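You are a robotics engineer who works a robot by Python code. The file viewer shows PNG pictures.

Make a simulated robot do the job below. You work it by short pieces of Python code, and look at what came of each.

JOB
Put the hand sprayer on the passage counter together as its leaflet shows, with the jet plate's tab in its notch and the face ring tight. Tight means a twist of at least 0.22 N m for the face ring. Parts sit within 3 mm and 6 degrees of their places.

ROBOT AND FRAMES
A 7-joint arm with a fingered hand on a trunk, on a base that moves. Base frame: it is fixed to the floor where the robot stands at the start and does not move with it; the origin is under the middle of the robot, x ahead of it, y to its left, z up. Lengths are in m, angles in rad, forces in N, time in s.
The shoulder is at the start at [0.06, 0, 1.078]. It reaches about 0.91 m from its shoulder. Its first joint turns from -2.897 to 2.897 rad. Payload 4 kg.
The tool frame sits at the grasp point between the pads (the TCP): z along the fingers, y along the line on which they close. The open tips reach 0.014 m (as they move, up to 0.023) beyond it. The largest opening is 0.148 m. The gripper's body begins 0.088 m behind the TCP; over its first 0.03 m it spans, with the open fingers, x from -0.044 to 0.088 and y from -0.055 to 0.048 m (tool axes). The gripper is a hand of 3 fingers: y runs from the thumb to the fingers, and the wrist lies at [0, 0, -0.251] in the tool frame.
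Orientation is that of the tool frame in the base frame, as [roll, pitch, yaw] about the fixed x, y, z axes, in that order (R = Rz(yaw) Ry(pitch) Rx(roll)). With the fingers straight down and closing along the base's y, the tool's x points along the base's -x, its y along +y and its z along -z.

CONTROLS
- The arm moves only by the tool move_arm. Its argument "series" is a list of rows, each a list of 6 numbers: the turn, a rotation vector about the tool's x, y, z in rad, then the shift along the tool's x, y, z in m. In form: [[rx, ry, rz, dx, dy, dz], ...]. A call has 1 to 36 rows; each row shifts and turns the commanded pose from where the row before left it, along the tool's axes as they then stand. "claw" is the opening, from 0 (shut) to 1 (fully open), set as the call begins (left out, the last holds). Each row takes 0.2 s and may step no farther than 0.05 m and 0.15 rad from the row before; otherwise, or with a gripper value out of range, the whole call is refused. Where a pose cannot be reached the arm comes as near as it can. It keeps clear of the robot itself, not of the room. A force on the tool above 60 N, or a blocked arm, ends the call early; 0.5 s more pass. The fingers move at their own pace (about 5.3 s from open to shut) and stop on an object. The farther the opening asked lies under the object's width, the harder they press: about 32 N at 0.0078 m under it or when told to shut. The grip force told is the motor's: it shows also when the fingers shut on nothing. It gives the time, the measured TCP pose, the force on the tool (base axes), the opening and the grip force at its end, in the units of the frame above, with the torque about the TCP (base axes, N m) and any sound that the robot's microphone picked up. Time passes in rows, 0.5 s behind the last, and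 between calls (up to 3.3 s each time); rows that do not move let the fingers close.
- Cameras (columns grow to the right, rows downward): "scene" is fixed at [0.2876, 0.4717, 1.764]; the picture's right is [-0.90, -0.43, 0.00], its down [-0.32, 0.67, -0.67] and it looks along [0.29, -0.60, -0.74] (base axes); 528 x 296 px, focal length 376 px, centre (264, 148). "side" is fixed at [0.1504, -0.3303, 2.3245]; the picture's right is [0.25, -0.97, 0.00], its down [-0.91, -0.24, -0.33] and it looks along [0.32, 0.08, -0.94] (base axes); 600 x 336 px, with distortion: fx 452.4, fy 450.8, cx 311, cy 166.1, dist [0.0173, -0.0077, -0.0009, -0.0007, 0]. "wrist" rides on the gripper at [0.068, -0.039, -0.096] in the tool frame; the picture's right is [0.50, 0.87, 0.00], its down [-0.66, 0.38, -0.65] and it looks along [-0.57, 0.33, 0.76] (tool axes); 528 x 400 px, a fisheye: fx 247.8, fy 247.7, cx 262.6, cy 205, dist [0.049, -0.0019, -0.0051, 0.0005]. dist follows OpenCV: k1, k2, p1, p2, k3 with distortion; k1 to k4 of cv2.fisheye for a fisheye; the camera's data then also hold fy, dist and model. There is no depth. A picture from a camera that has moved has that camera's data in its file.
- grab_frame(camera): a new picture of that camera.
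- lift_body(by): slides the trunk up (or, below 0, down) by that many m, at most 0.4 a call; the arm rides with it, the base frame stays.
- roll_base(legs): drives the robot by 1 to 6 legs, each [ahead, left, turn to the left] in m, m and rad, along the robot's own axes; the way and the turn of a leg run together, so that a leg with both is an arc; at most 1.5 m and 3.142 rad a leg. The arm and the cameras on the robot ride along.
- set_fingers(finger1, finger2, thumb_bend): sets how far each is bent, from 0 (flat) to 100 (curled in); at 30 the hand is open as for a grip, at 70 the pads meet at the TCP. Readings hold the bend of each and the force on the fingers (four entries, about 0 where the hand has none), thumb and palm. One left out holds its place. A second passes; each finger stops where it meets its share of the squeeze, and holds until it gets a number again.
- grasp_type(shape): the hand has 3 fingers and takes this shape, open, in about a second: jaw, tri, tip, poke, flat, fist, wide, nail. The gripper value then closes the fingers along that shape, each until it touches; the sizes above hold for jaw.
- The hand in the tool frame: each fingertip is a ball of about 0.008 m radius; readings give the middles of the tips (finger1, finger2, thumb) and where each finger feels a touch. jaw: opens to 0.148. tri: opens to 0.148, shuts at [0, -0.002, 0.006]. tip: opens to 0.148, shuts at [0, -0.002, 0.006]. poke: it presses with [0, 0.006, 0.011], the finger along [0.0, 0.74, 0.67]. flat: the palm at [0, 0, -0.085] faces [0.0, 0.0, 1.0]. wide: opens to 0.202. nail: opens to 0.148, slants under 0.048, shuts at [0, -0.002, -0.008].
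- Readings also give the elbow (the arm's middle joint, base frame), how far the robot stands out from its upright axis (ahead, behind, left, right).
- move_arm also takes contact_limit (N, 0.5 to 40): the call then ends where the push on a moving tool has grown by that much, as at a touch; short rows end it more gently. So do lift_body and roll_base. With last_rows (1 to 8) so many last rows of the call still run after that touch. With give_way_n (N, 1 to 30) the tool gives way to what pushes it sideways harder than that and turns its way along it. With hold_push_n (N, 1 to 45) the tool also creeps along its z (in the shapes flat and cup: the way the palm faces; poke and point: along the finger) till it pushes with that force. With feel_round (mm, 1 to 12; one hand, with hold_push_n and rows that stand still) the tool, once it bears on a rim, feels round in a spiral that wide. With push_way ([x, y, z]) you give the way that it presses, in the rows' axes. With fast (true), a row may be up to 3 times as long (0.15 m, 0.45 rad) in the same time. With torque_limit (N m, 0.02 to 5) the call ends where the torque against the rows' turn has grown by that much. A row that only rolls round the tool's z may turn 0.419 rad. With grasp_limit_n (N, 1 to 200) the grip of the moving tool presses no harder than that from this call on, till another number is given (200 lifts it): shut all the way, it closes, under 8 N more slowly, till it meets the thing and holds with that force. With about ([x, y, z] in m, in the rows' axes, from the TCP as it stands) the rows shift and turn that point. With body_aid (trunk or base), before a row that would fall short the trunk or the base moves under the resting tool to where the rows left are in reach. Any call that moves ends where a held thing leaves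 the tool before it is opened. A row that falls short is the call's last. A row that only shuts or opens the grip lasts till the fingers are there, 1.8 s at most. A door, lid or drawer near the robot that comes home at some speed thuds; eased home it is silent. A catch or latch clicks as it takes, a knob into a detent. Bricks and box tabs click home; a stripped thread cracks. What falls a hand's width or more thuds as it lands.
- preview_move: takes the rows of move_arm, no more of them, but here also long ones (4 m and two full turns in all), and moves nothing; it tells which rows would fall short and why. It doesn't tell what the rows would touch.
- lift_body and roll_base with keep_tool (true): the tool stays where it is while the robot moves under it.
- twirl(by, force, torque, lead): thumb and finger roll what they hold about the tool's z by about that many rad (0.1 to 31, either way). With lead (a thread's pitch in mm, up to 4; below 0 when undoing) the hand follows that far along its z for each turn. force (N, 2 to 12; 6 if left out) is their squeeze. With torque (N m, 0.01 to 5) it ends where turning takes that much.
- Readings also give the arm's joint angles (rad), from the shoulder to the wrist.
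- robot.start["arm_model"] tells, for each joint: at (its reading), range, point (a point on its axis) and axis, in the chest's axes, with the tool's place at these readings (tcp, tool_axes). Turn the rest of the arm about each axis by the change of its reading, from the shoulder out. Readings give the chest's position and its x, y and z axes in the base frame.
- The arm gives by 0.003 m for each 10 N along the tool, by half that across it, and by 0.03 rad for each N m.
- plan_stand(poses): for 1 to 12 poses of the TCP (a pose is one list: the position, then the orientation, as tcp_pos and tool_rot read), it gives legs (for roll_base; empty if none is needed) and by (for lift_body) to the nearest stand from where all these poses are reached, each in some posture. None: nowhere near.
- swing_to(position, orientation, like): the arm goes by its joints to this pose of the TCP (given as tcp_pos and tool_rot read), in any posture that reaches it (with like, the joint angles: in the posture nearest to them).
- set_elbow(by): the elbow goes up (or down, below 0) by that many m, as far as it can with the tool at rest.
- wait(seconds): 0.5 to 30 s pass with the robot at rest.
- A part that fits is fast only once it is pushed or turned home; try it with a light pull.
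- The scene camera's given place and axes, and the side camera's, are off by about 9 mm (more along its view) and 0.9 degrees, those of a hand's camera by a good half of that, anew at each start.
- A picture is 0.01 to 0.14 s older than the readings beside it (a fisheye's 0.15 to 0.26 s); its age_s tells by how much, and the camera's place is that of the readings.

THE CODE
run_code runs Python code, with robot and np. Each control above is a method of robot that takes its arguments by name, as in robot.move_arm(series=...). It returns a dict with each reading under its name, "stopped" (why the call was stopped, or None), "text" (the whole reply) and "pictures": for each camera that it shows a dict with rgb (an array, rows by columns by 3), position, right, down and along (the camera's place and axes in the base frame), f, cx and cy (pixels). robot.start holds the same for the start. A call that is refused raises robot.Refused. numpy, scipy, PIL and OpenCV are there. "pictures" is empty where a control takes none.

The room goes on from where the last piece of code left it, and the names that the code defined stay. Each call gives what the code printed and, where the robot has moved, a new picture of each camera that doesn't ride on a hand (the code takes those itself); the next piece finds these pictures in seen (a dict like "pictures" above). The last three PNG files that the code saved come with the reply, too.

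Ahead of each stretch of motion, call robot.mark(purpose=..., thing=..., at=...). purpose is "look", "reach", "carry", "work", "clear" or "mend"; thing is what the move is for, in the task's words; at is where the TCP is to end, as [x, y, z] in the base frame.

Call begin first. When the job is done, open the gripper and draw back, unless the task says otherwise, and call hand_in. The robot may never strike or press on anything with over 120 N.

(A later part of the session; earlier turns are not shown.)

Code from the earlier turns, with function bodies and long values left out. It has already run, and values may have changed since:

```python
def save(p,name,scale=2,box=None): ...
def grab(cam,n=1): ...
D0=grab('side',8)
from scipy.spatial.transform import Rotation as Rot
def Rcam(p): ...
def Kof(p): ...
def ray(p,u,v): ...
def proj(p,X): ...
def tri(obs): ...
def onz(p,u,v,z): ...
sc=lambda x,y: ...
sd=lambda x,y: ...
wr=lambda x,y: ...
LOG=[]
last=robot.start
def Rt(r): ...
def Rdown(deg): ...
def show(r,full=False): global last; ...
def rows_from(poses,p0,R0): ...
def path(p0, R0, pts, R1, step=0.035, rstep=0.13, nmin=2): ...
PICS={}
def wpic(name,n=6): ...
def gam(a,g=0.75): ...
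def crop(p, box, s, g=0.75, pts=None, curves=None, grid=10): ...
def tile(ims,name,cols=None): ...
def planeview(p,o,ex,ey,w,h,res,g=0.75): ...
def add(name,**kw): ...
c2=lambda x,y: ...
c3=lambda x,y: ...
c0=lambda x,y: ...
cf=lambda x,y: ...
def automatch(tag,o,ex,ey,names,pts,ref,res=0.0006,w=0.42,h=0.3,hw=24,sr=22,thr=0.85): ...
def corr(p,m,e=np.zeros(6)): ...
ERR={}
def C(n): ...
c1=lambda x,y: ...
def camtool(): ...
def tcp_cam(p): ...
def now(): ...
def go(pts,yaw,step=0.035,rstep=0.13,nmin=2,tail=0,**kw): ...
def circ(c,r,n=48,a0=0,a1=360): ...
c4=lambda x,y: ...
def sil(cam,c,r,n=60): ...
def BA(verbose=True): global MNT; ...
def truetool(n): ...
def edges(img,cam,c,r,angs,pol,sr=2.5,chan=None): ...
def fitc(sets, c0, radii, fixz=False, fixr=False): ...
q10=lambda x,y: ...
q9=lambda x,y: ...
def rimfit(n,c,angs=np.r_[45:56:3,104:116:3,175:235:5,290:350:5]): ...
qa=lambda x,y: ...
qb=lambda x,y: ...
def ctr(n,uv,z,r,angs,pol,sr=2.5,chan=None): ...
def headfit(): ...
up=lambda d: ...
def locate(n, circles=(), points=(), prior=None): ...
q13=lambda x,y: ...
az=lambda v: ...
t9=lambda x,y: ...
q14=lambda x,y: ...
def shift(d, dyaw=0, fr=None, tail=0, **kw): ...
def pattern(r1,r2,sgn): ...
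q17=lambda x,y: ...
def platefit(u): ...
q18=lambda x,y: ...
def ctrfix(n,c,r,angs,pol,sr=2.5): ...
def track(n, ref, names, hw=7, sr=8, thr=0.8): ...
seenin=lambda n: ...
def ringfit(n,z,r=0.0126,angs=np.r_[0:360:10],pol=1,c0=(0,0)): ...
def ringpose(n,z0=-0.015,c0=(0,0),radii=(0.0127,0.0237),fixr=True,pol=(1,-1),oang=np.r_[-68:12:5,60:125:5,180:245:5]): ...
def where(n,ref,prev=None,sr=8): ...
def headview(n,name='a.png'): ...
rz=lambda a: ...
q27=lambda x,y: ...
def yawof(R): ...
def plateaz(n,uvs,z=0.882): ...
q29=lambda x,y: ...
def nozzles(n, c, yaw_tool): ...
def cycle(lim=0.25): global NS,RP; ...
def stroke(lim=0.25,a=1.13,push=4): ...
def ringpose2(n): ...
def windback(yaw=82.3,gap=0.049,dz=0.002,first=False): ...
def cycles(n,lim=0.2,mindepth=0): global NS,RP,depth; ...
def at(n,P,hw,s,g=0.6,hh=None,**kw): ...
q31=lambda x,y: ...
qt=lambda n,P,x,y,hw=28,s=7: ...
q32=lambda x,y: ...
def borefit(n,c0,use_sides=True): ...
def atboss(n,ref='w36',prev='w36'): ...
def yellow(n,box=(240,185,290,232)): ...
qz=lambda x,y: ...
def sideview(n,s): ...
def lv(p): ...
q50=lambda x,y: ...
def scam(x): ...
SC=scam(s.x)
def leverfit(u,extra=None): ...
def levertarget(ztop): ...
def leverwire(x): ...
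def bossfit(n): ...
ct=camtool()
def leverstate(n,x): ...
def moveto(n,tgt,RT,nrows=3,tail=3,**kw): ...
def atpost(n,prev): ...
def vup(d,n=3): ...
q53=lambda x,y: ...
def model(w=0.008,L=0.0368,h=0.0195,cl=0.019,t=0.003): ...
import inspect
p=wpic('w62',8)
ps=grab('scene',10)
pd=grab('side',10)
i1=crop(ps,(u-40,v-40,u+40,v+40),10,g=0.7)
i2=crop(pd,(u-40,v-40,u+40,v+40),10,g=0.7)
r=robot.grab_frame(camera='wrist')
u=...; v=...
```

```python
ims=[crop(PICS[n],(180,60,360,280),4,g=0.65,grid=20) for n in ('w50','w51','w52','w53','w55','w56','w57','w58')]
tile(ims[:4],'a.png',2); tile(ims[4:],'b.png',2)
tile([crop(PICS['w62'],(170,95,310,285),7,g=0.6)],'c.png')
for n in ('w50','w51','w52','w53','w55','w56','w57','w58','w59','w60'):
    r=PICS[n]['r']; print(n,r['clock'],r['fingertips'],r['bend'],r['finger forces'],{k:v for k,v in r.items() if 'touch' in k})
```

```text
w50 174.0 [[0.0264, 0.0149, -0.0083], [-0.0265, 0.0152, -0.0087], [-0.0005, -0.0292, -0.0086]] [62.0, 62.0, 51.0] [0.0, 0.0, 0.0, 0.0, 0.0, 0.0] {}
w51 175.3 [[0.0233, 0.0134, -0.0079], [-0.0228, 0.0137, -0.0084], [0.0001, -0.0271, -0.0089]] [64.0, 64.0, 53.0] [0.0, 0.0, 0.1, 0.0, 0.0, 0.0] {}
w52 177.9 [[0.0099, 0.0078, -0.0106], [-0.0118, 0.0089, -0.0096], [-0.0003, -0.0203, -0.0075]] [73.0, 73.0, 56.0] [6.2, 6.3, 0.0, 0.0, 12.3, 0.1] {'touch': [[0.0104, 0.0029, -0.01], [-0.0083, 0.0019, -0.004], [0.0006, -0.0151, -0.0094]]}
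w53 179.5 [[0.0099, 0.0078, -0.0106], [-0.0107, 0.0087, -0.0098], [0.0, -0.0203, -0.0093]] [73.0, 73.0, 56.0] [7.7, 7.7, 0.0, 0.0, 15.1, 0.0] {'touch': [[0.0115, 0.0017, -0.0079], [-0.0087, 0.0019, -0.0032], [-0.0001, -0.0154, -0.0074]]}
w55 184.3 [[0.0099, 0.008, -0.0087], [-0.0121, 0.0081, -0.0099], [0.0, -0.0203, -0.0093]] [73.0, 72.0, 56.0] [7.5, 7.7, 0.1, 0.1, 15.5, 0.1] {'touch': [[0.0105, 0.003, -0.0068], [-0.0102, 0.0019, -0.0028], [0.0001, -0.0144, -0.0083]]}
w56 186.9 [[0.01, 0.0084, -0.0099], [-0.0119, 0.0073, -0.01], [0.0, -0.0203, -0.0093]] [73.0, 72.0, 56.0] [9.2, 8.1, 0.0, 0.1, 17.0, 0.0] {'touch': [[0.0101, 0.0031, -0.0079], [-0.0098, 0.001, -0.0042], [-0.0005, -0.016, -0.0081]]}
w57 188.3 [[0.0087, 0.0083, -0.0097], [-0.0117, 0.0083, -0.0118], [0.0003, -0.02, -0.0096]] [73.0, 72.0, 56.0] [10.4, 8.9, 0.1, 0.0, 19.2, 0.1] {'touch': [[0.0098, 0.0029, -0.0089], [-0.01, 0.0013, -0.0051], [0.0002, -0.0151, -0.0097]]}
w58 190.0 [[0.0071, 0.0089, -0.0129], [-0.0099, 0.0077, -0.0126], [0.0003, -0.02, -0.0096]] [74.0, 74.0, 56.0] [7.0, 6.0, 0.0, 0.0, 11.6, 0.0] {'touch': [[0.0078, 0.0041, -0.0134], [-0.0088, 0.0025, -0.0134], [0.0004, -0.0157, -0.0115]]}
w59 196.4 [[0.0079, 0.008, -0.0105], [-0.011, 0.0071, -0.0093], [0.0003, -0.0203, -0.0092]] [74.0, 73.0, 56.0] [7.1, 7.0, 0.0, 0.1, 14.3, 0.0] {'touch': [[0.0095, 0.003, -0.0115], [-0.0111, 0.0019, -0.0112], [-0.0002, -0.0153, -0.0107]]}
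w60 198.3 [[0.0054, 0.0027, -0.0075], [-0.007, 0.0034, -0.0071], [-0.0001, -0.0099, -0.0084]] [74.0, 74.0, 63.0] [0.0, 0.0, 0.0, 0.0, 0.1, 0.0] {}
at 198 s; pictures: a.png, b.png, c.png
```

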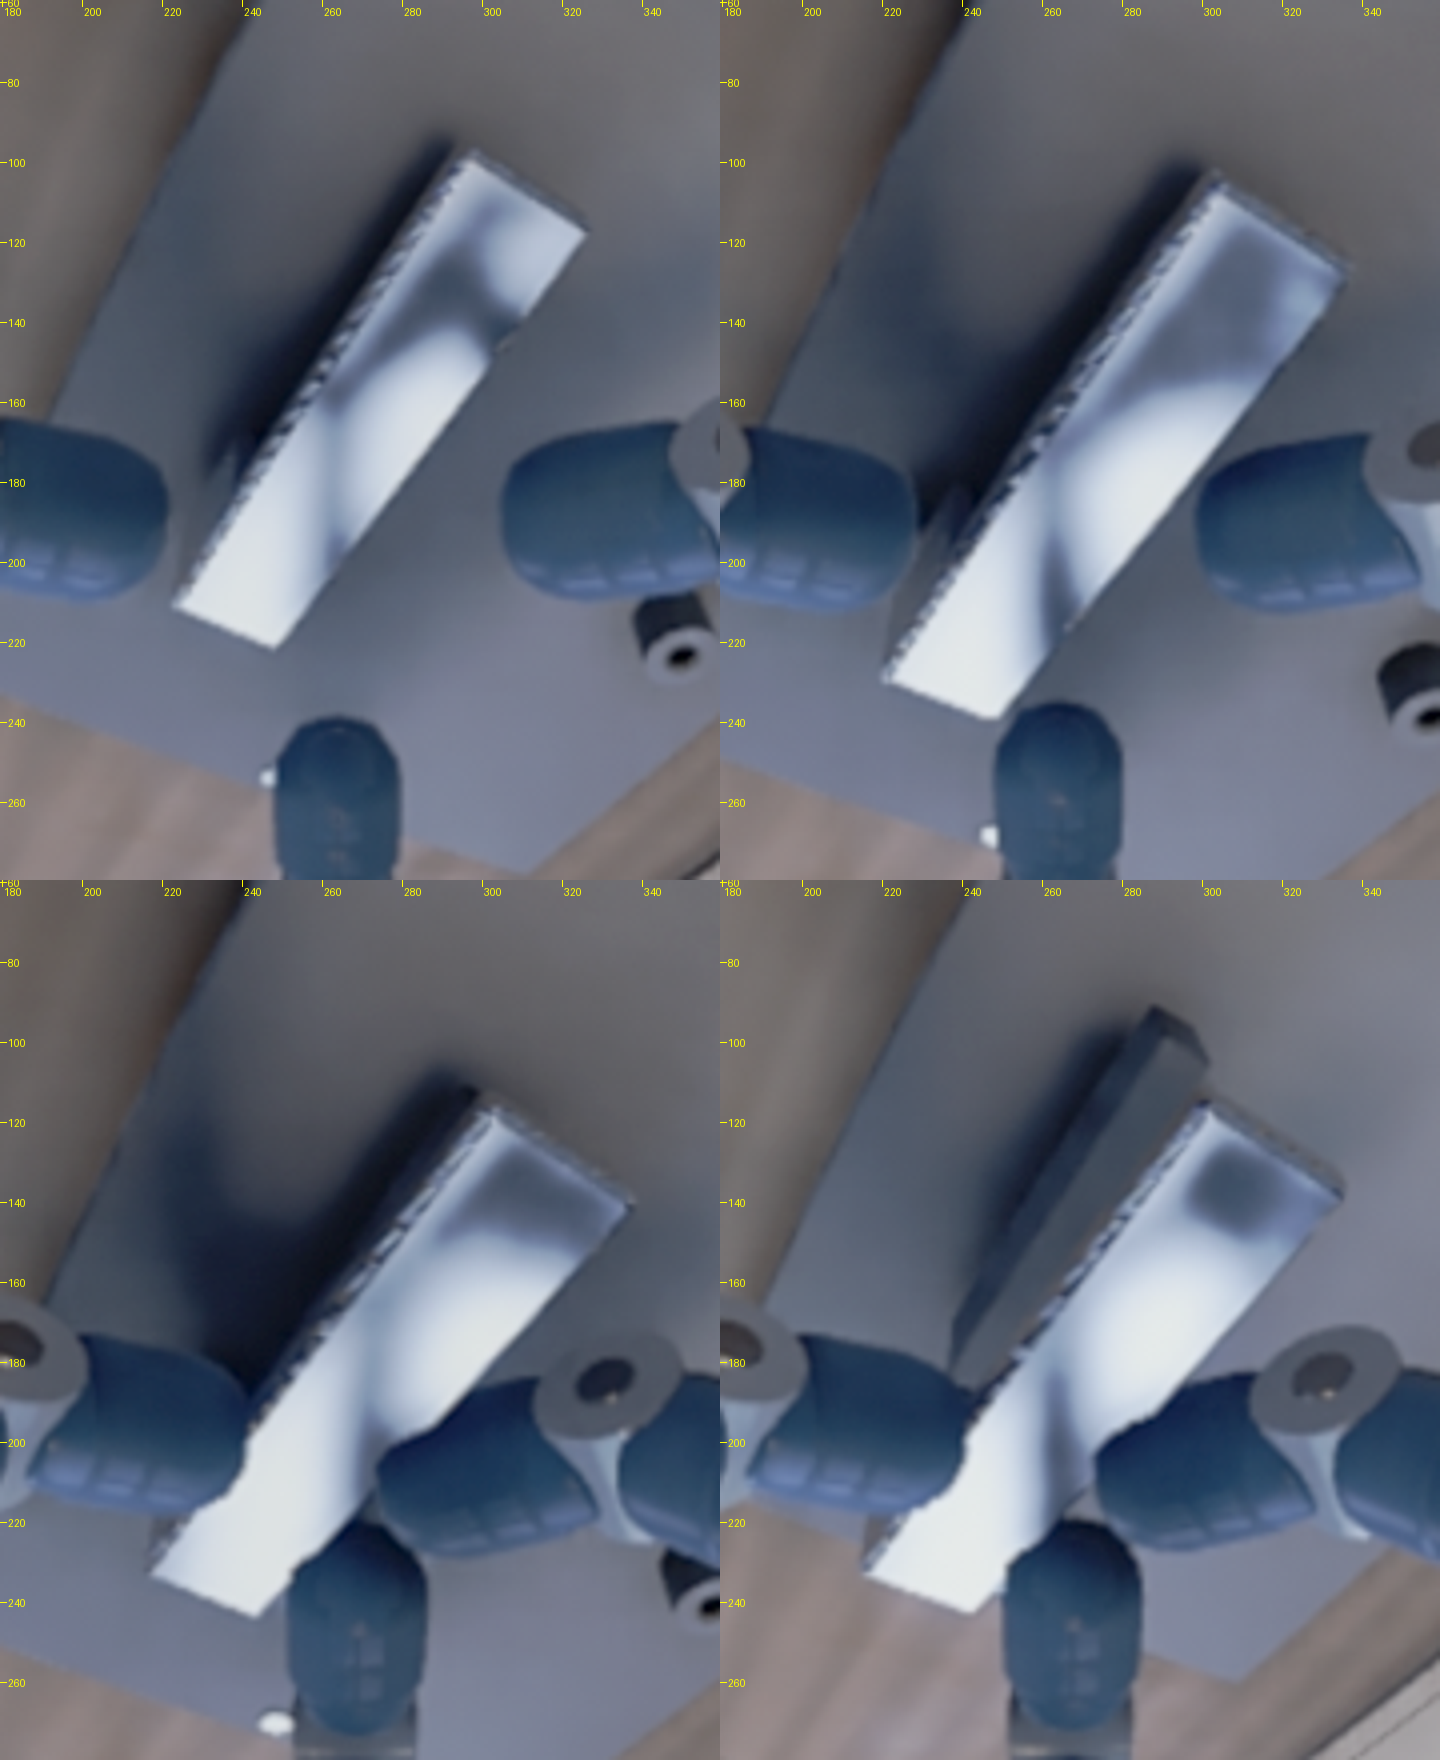

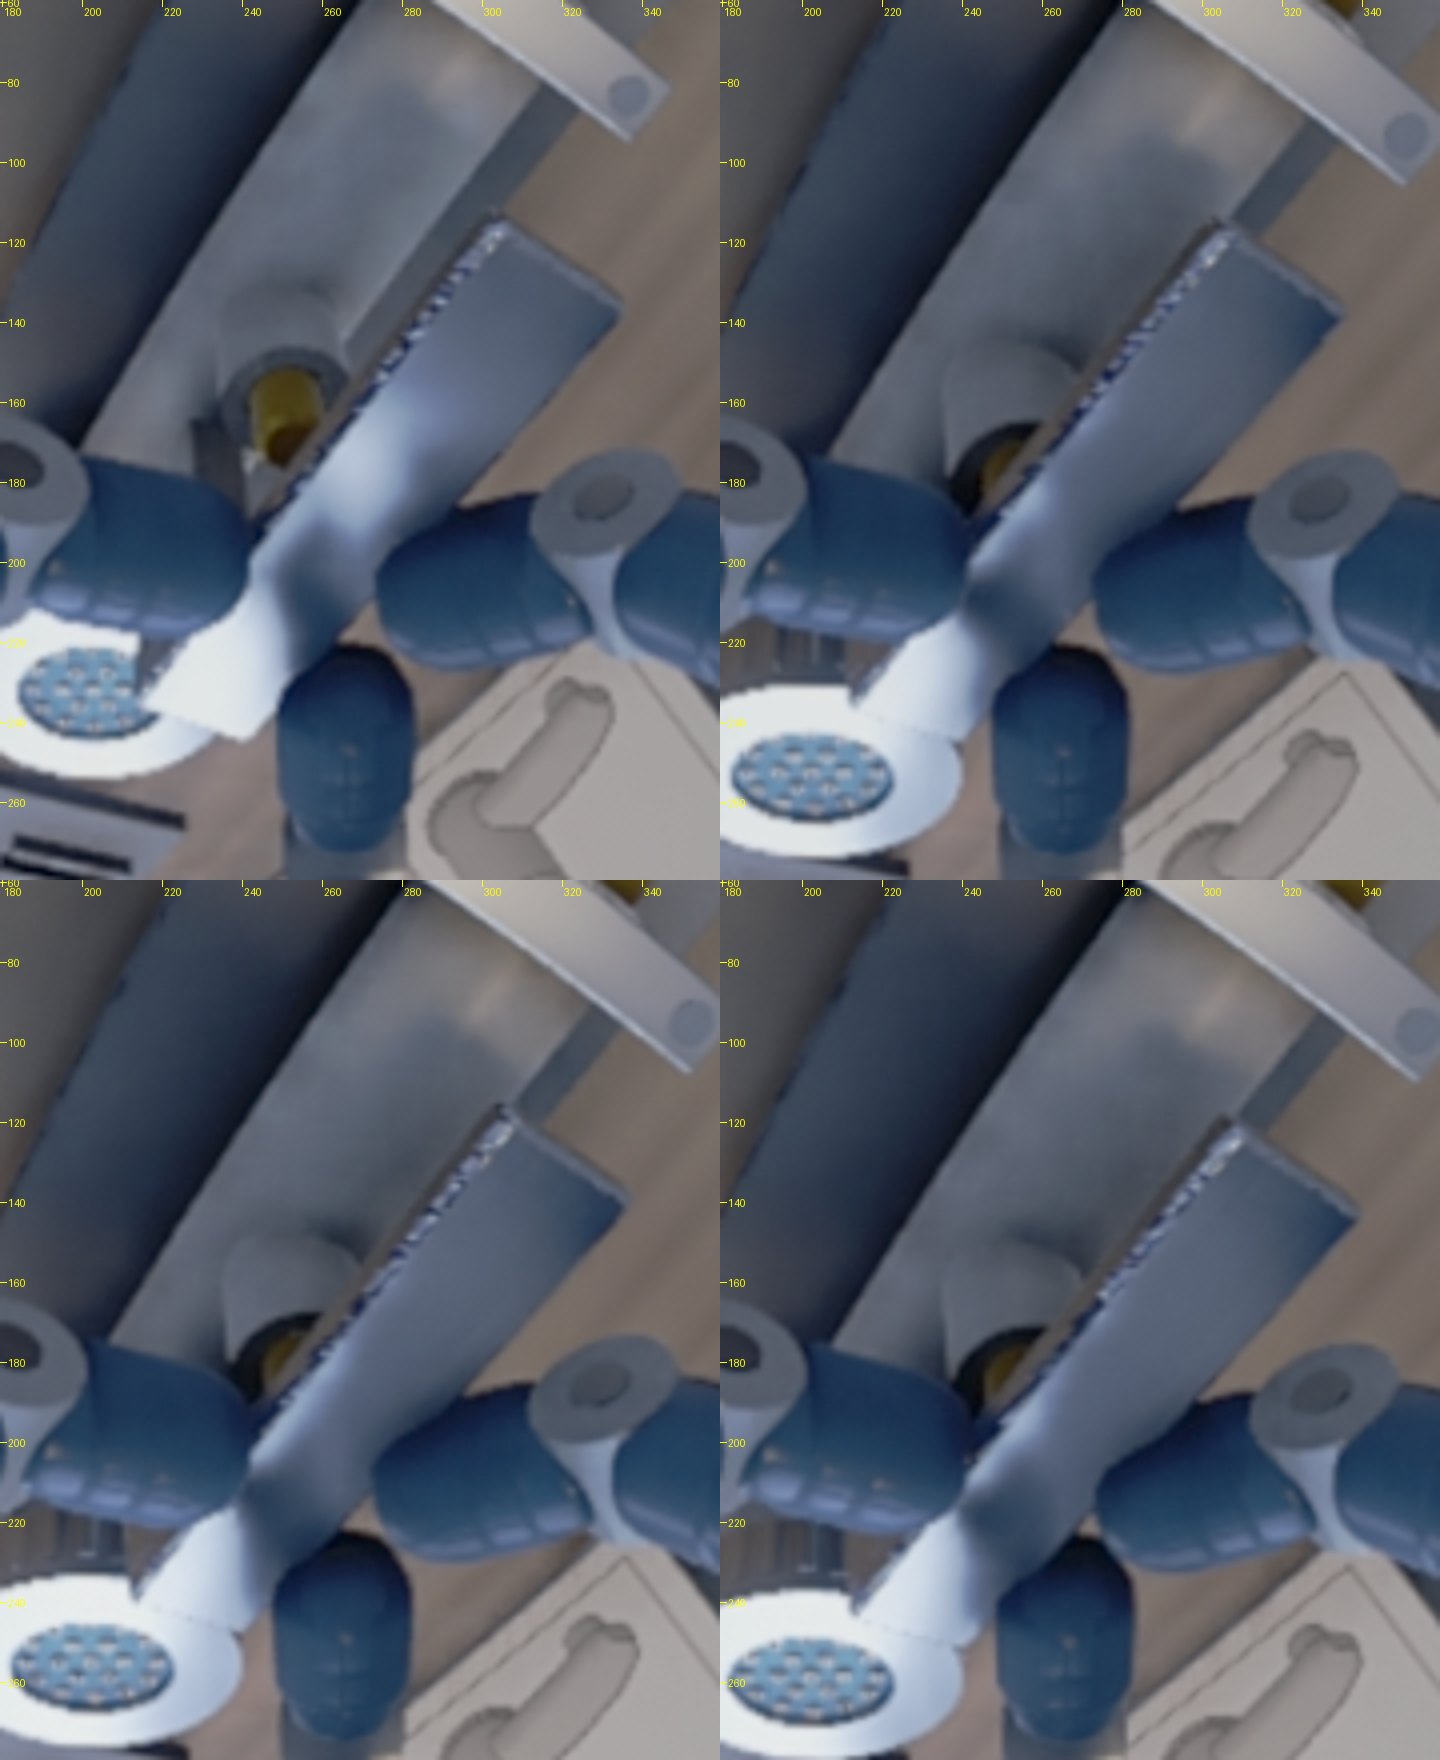

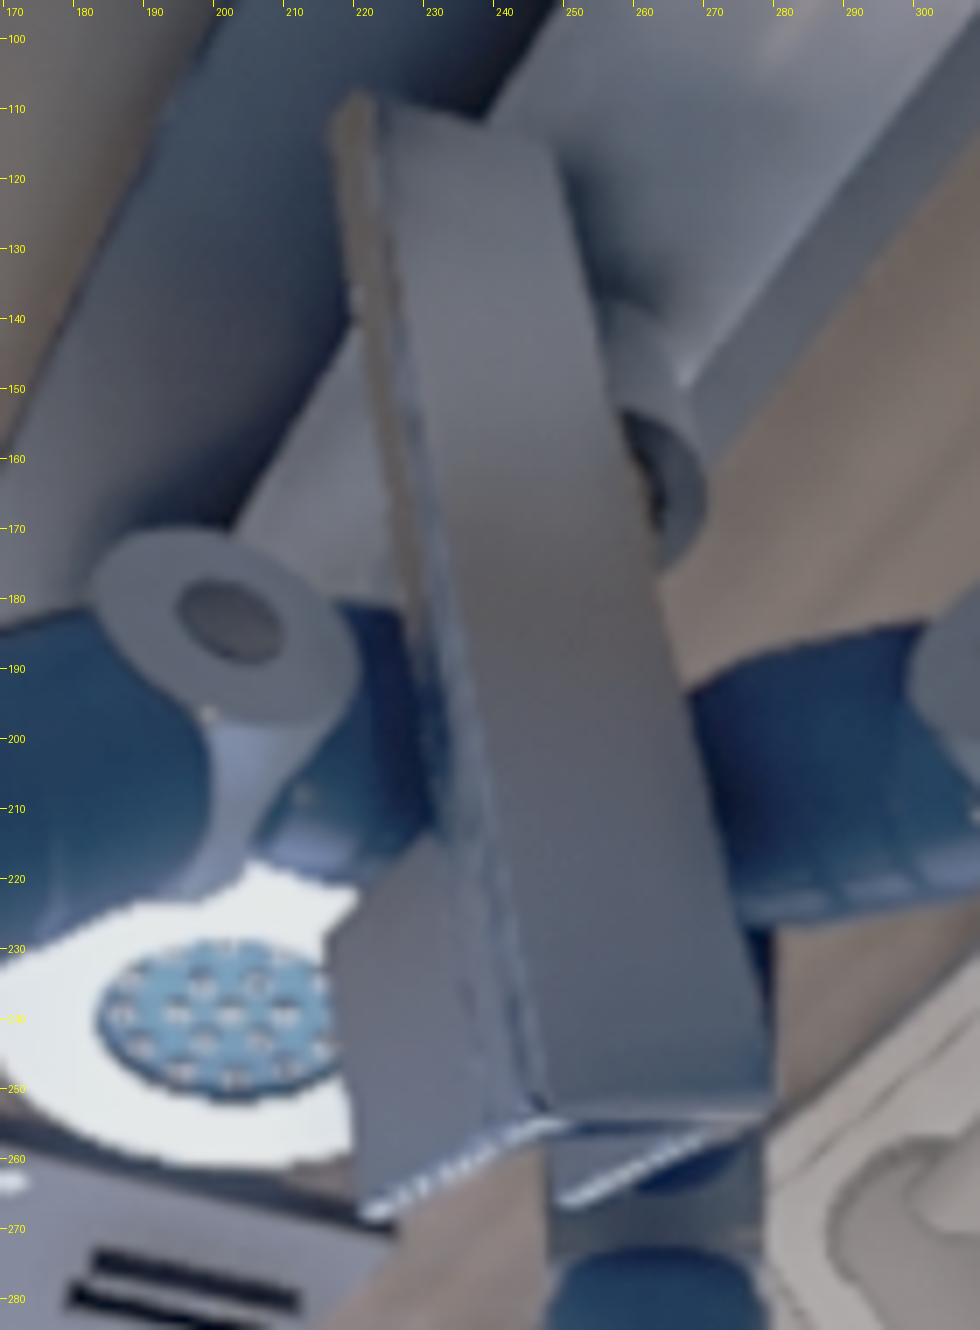

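```python
p0,R0=now()
tgt=p0+[-0.05,0.006,0.008]
robot.mark(purpose='mend',thing='trigger lever',at=[float(x) for x in tgt])
go([p0+[-0.001,0.002,0.009],p0+[-0.02,0.006,0.010],tgt],R0,step=0.007,tail=1)
p=wpic('w63',6)
crop(p,(0,0,528,400),3,g=0.65,grid=20).save('a.png')
```

```text
t 200.8 stop None | pos [0.7069, 0.1915, 0.9045] yaw 83.1 z [ 0.143 -0.027 -0.989] | F [0.5, -1.2, 0.8] M [0.0, -0.02, 0.01] | gap 0.0 gf 3.0 [0.0, 0.0, 0.1, 0.0, 0.0, 0.0]
   tips [[0.0054, 0.0027, -0.0075], [-0.007, 0.0034, -0.0071], [-0.0003, -0.0073, -0.0082]] bend [74.0, 74.0, 63.0] q [-0.504, 0.466, -0.045, 1.911, -0.113, 0.651, 0.677] {"joints allow a turn about the tool's z of": [3.316, -4.538], 'heard': 'thud'}
at 201 s; pictures: scene, side, a.png
```

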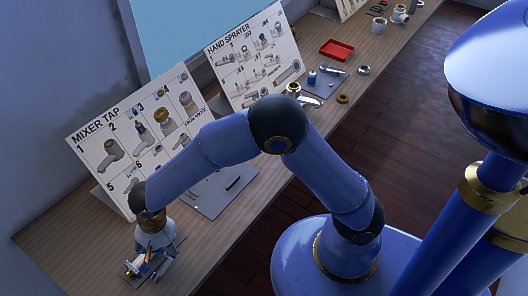

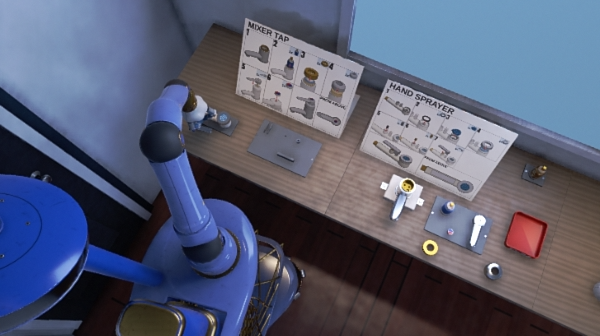

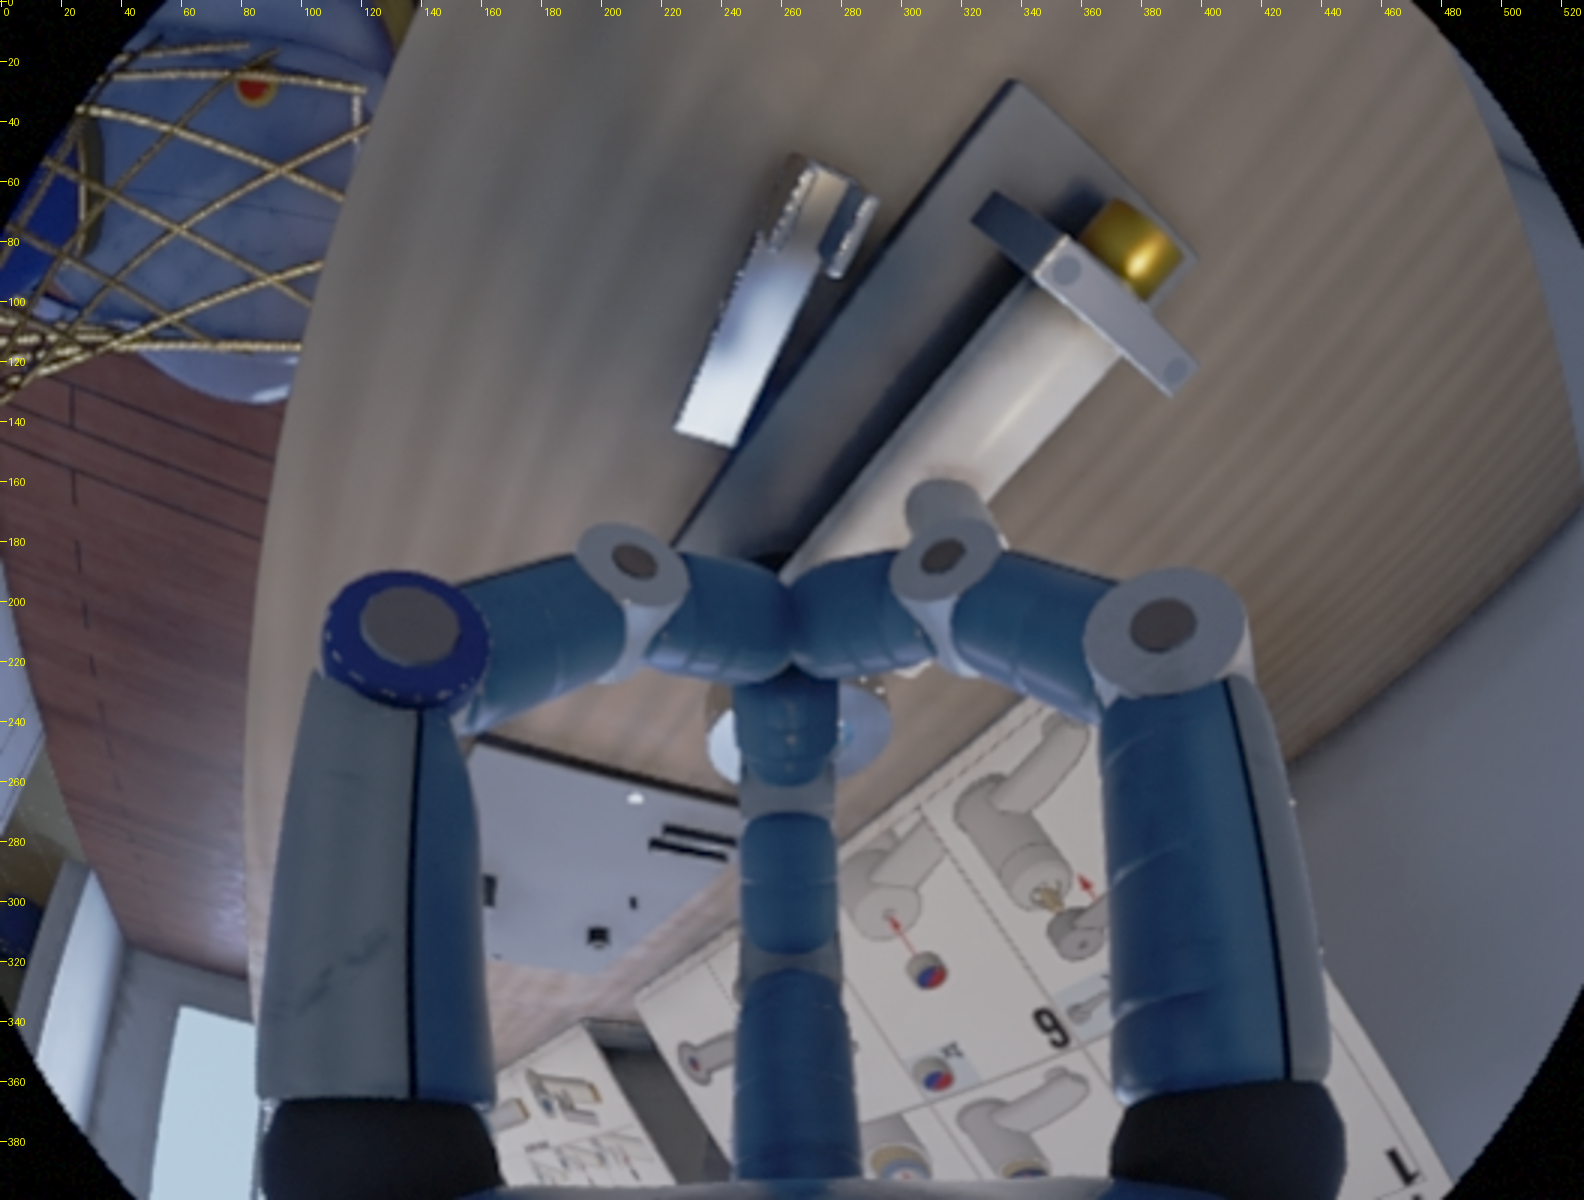

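```python
ERR['w63']=np.zeros(6)
S1=np.array([0.7418,0.2543,0.866]); S2=np.array([0.7796,0.2474,0.866])
print(proj(C('w63'),np.array([S1,S2])), c4(1066,269),c4(1176,370))
locate('w63',points=[(S1,np.array(c4(1066,269))),(S2,np.array(c4(1176,370)))])
crop(PICS['w63'],(210,40,310,160),10,g=0.6).save('a.png')
ps=grab('scene',10); pd=grab('side',10)
u,v=proj(SC,np.array([0.73,0.22,0.85]))[0].round().astype(int); print(u,v)
i1=crop(ps,(u-40,v-40,u+40,v+40),10,g=0.7)
u,v=proj(D0,np.array([0.73,0.22,0.85]))[0].round().astype(int); print(u,v)
i2=crop(pd,(u-40,v-40,u+40,v+40),10,g=0.7)
tile([i1,i2],'b.png')
```

```text
[[353.8829  87.0365]
 [390.7653 121.349 ]] (354.8333333333333, 89.16666666666667) (391.5, 122.83333333333333)
w63 err [-0.0011  0.0007 -0.0001  0.0003  0.0005 -0.0007] rms 0.4 []
150 264
203 120
at 201 s; pictures: a.png, b.png
```

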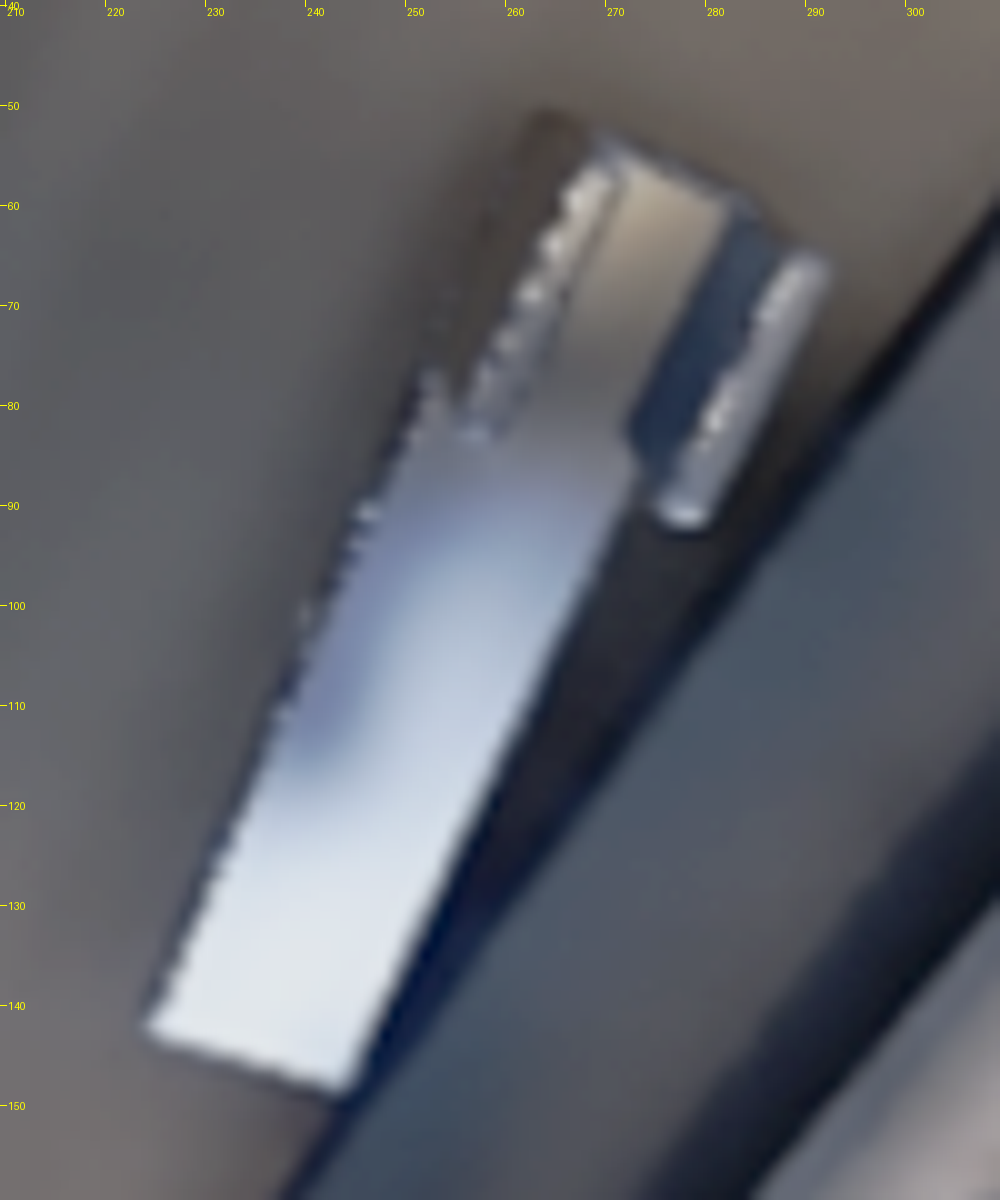

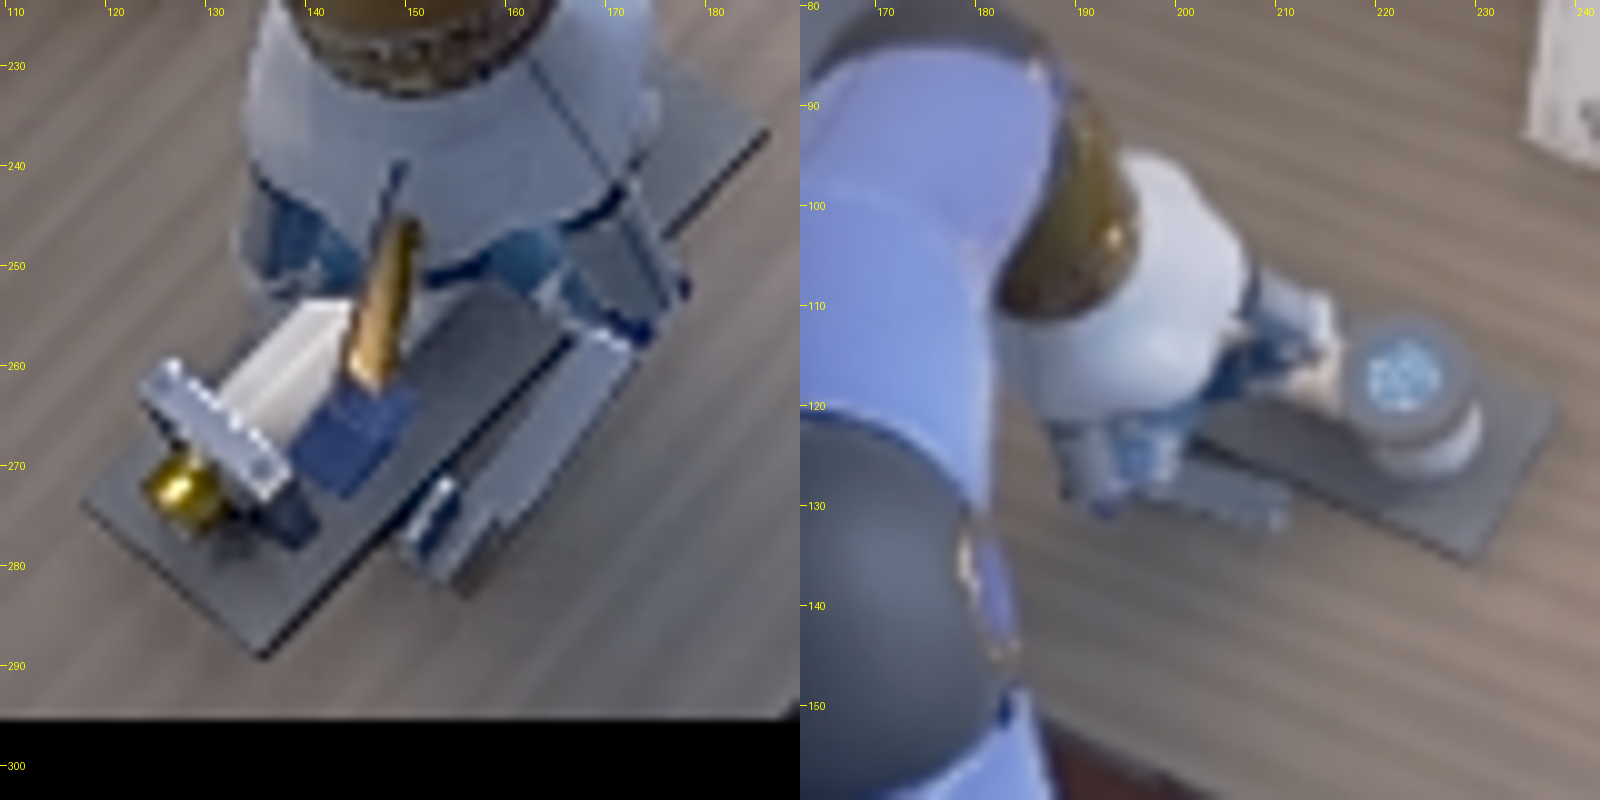

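```python
np.set_printoptions(precision=4,suppress=True)
c=C('w63')
q=lambda x,y:(210+x/10-0.5,40+y/10-0.5)
zc=0.821
for nm,(x,y),z in (('free L',(143,1030),zc+.005),('free R',(350,1095),zc+.005),('R cheek foot inner-out',(705,533),zc+.019),('R cheek foot outer-out',(833,262),zc+.019),('R cheek foot inner-in',(658,515),zc+.019),('L cheek foot inner-out',(458,437),zc+.019),('L cheek foot outer-out',(580,160),zc+.019),('top end L',(540,105),zc+.001),('R root inner',(632,440),zc+.0053),('R root outer',(730,205),zc+.0053)):
    print(nm,onz(c,*q(x,y),z))
for nm,(x,y),z in (('plate corner',(1016,81),0.827),('plate edge',(678,545),0.827),('plate bottom edge',(668,545),0.821),('plate bottom corner',(1008,80),0.821),('post base a',(972,218),0.827),('post base b',(995,191),0.827),('bar a',(1034,270),0.865),('bar b',(1064,238),0.865),('bar c',(1198,367),0.865),('bar d',(1171,397),0.865),('brass a',(1112,200),0.848),('brass b',(1184,256),0.856)):
    print(nm,onz(c,*c4(x,y),z))
print('scene')
s=lambda x,y:(110+x/10-.5,224+y/10-.5)
for nm,(x,y),z in (('free R',(585,328),zc+.005),('top end L',(462,598),zc),('plate corner',(260,655),.827),('post base b',(298,550),.827),('post base a',(320,528),.827)):
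    print(nm,onz(SC,*s(x,y),z))
# finger joint discs in the tool frame (near faces): thumb plane x=+0.008, from picture
for nm,(x,y),xx in (('DIP',(635,562),0.0085),('PIP',(410,625),0.010)):
    o,d=ray(ct,*c4(x,y)); print(nm,o+d*(xx-o[0])/d[0])
print(robot.start.keys())
```

```text
free L [0.6926 0.1734 0.826 ]
free R [0.7099 0.1728 0.826 ]
R cheek foot inner-out [0.7118 0.2281 0.84  ]
R cheek foot outer-out [0.7115 0.2474 0.84  ]
R cheek foot inner-in [0.7085 0.2281 0.84  ]
L cheek foot inner-out [0.6946 0.2283 0.84  ]
L cheek foot outer-out [0.6945 0.2472 0.84  ]
top end L [0.6945 0.2474 0.822 ]
R root inner [0.7087 0.229  0.8263]
R root outer [0.7079 0.2466 0.8263]
plate corner [0.731  0.2834 0.827 ]
plate edge [0.7054 0.138  0.827 ]
plate bottom edge [0.7042 0.1325 0.821 ]
plate bottom corner [0.7317 0.2833 0.821 ]
post base a [0.7376 0.2509 0.827 ]
post base b [0.7394 0.259  0.827 ]
bar a [0.7366 0.251  0.865 ]
bar b [0.7386 0.2591 0.865 ]
bar c [0.7854 0.2505 0.865 ]
bar d [0.7841 0.2414 0.865 ]
brass a [0.7541 0.2707 0.848 ]
brass b [0.7719 0.2691 0.856 ]
scene
free R [0.71   0.1749 0.826 ]
top end L [0.6967 0.2485 0.821 ]
plate corner [0.7311 0.2843 0.827 ]
post base b [0.7398 0.2582 0.827 ]
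post base a [0.7384 0.251  0.827 ]
DIP [ 0.0085 -0.0287 -0.017 ]
PIP [ 0.01   -0.0498 -0.043 ]
dict_keys(['stopped', 'text', 'clock', 'tcp_pos', 'tool_rot', 'contact_force', 'moment', 'finger_gap', 'finger_force', 'shape', 'bend', 'finger forces', 'fingertips', 'joint angles', 'elbow', 'trunk travel left (down, up)', 'robot x, y, heading', 'stands out', 'chest position', 'chest axes', 'pictures', 'arm_model'])
at 201 s; pictures: none, as the robot has not moved
```

```python
p0,R0=now()
R1=Rot.from_euler('z',-5,degrees=True).as_matrix()@R0
tgt=np.array([0.703,0.213,0.890])
robot.mark(purpose='mend',thing='trigger lever',at=[0.703,0.213,0.89])
go([tgt],R1,step=0.01,claw=0.16,grasp_limit_n=2.5,tail=1)
r=robot.set_fingers(finger1=61,thumb_bend=61); show(r)
p=wpic('w64',6); ERR['w64']=ERR['w63'].copy()
crop(p,(0,0,528,400),3,g=0.65,grid=20,pts=proj(ct,np.array(r['fingertips']))).save('a.png')
```

```text
t 202.0 stop None | pos [0.701, 0.2123, 0.8908] yaw 77.9 z [ 0.138 -0.041 -0.99 ] | F [0.4, 1.1, 0.0] M [0.01, 0.01, 0.01] | gap 0.0243 gf 0.1 [0.1, 0.0, 0.0, 0.1, 0.0, 0.0]
   tips [[0.0174, 0.0099, -0.0079], [-0.0181, 0.0098, -0.0076], [0.0005, -0.0202, -0.008]] bend [69.0, 69.0, 57.0] q [-0.581, 0.517, -0.075, 1.883, -0.113, 0.646, 0.822] {"joints allow a turn about the tool's z of": [3.142, -4.538]}
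t 203.2 stop None | pos [0.701, 0.2123, 0.8908] yaw 77.9 z [ 0.138 -0.041 -0.99 ] | F [0.0, -0.1, -0.3] M [0.03, 0.0, 0.05] | gap 0.0131 gf 0.1 [0.1, 0.0, 0.0, 0.0, 0.0, 0.0]
   tips [[0.0156, 0.0079, -0.0076], [-0.0181, 0.0098, -0.0076], [-0.0003, -0.0154, -0.0072]] bend [71.0, 69.0, 61.0] q [-0.579, 0.517, -0.073, 1.883, -0.113, 0.644, 0.82] {'mean force': [-0.14, 0.16, 0.17]}
at 203 s; pictures: scene, side, a.png
```

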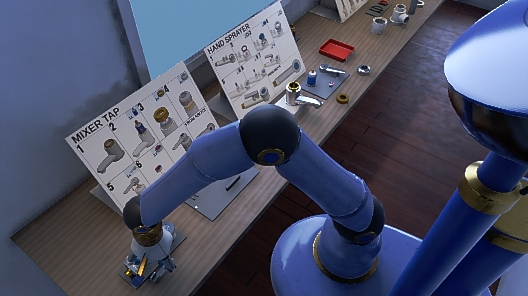

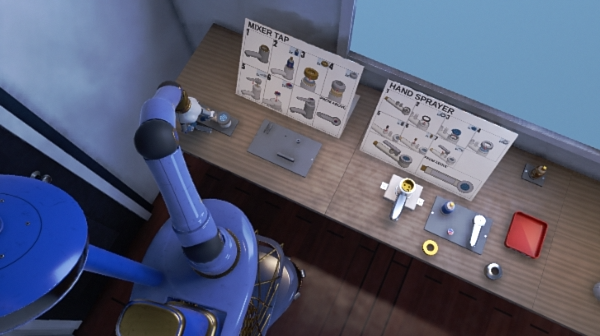

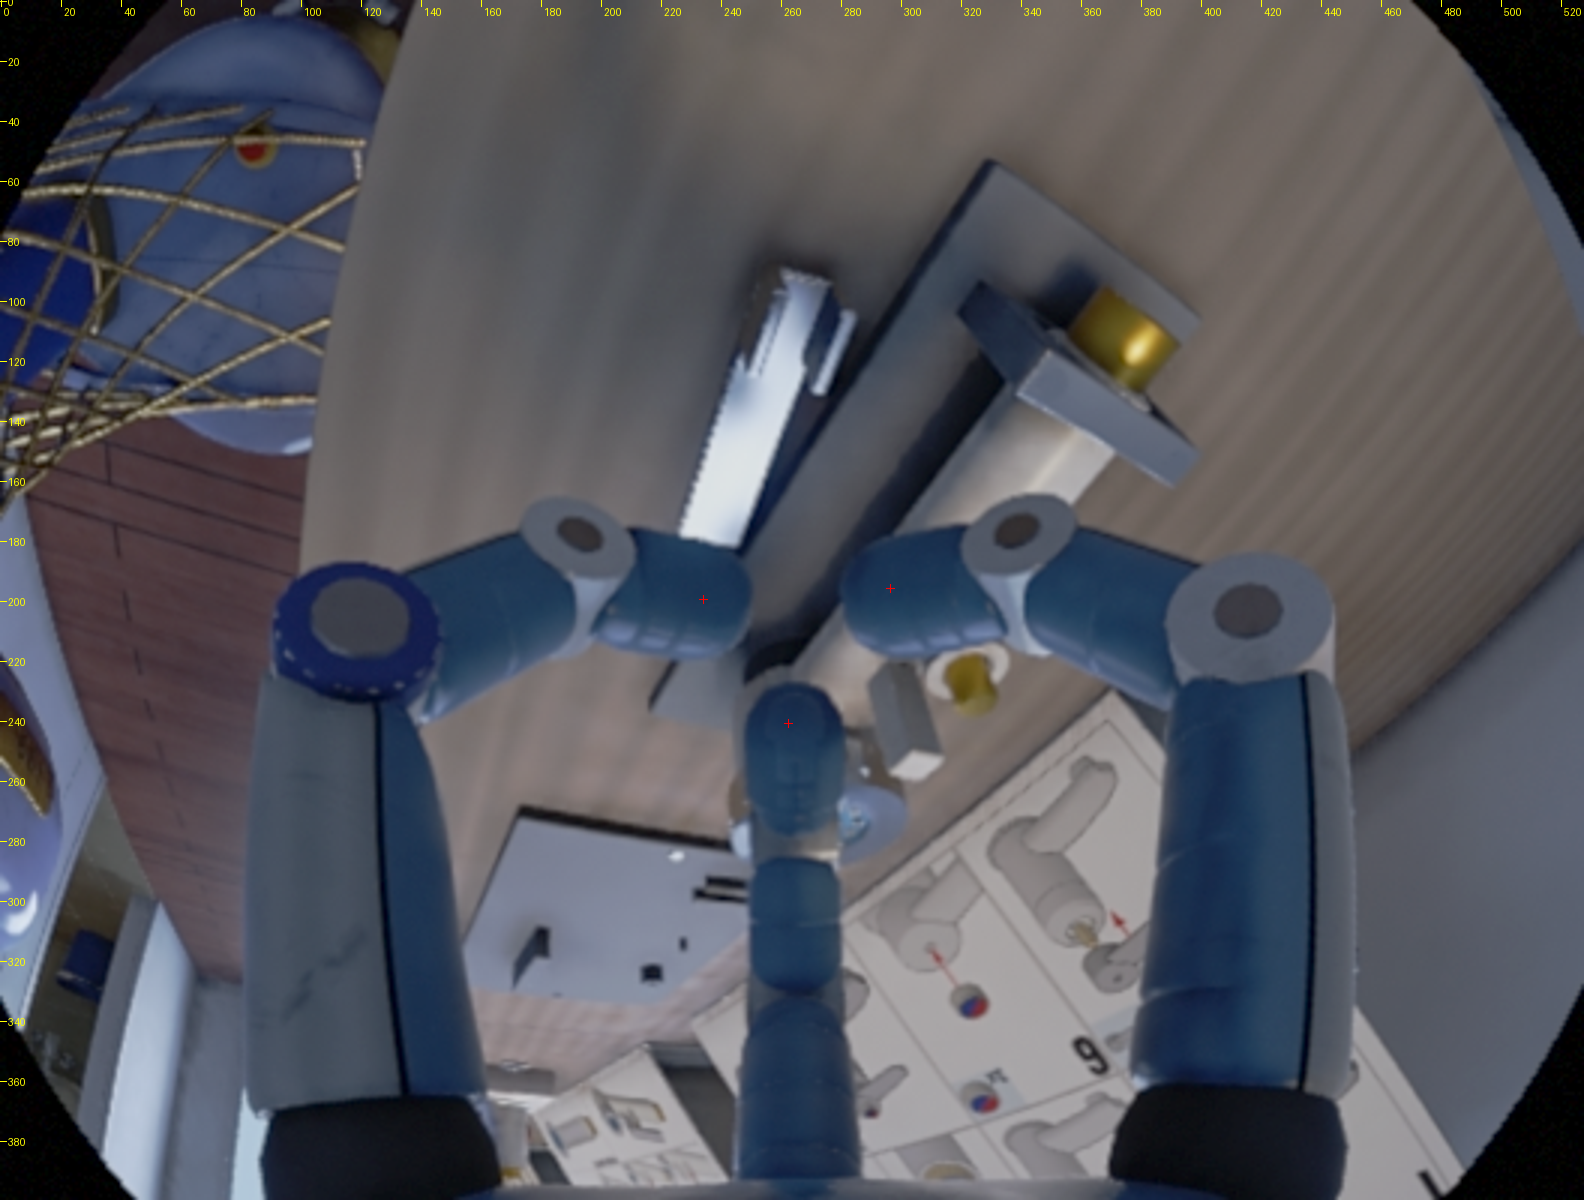

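```python
robot.mark(purpose='mend',thing='trigger lever',at=[0.676,0.205,0.885])
go([[0.674,0.203,0.887]],62,step=0.012,claw=0.45)
r=robot.grasp_type(shape='tip'); show(r)
go([[0.677,0.205,0.878]],62,step=0.004,claw=0.55,tail=6)
p=wpic('w65',6); ERR['w65']=ERR['w63'].copy()
crop(p,(0,0,528,400),3,g=0.65,grid=20,pts=proj(ct,np.array(last['fingertips']))).save('a.png')
```

```text
t 204.4 stop None | pos [0.6741, 0.2036, 0.8862] yaw 62.2 z [ 0.004 -0.002 -1.   ] | F [-0.1, -0.2, 0.6] M [0.0, -0.04, -0.01] | gap 0.0676 gf 0.1 [0.0, 0.0, 0.1, 0.0, 0.0, 0.0]
   tips [[0.0365, 0.0208, 0.0028], [-0.0358, 0.0208, 0.0032], [-0.0001, -0.042, 0.0041]] bend [53.0, 53.0, 48.0] q [-0.531, 0.511, -0.065, 1.899, 0.044, 0.733, 0.93] {"joints allow a turn about the tool's z of": [2.967, -4.887]}
t 205.3 stop None | pos [0.6744, 0.2036, 0.8862] yaw 62.3 z [ 0.004 -0.002 -1.   ] | F [-0.6, 0.4, 0.5] M [0.03, -0.02, 0.01] | gap 0.1405 gf 0.0 [0.0, 0.0, 0.0, 0.1, 0.1, 0.0]
   tips [[0.0703, 0.0413, 0.0065], [-0.0698, 0.0412, 0.0062], [0.0006, -0.0813, 0.0067]] bend [30.0, 31.0, 32.0] q [-0.531, 0.511, -0.065, 1.897, 0.042, 0.735, 0.93] 
t 207.8 stop None | pos [0.6752, 0.2051, 0.8785] yaw 61.9 z [-0.002  0.006 -1.   ] | F [0.4, 0.5, 0.4] M [-0.02, 0.0, 0.01] | gap 0.0813 gf 0.0 [0.0, 0.0, 0.0, 0.0, 0.0, 0.1]
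   tips [[0.041, 0.0242, 0.006], [-0.0414, 0.0241, 0.0068], [0.0003, -0.049, 0.0047]] bend [48.0, 48.0, 47.0] q [-0.522, 0.532, -0.061, 1.894, 0.054, 0.717, 0.925] {'mean force': [0.04, -0.25, 0.36], "joints allow a turn about the tool's z of": [2.967, -4.887]}
at 208 s; pictures: scene, side, a.png
```

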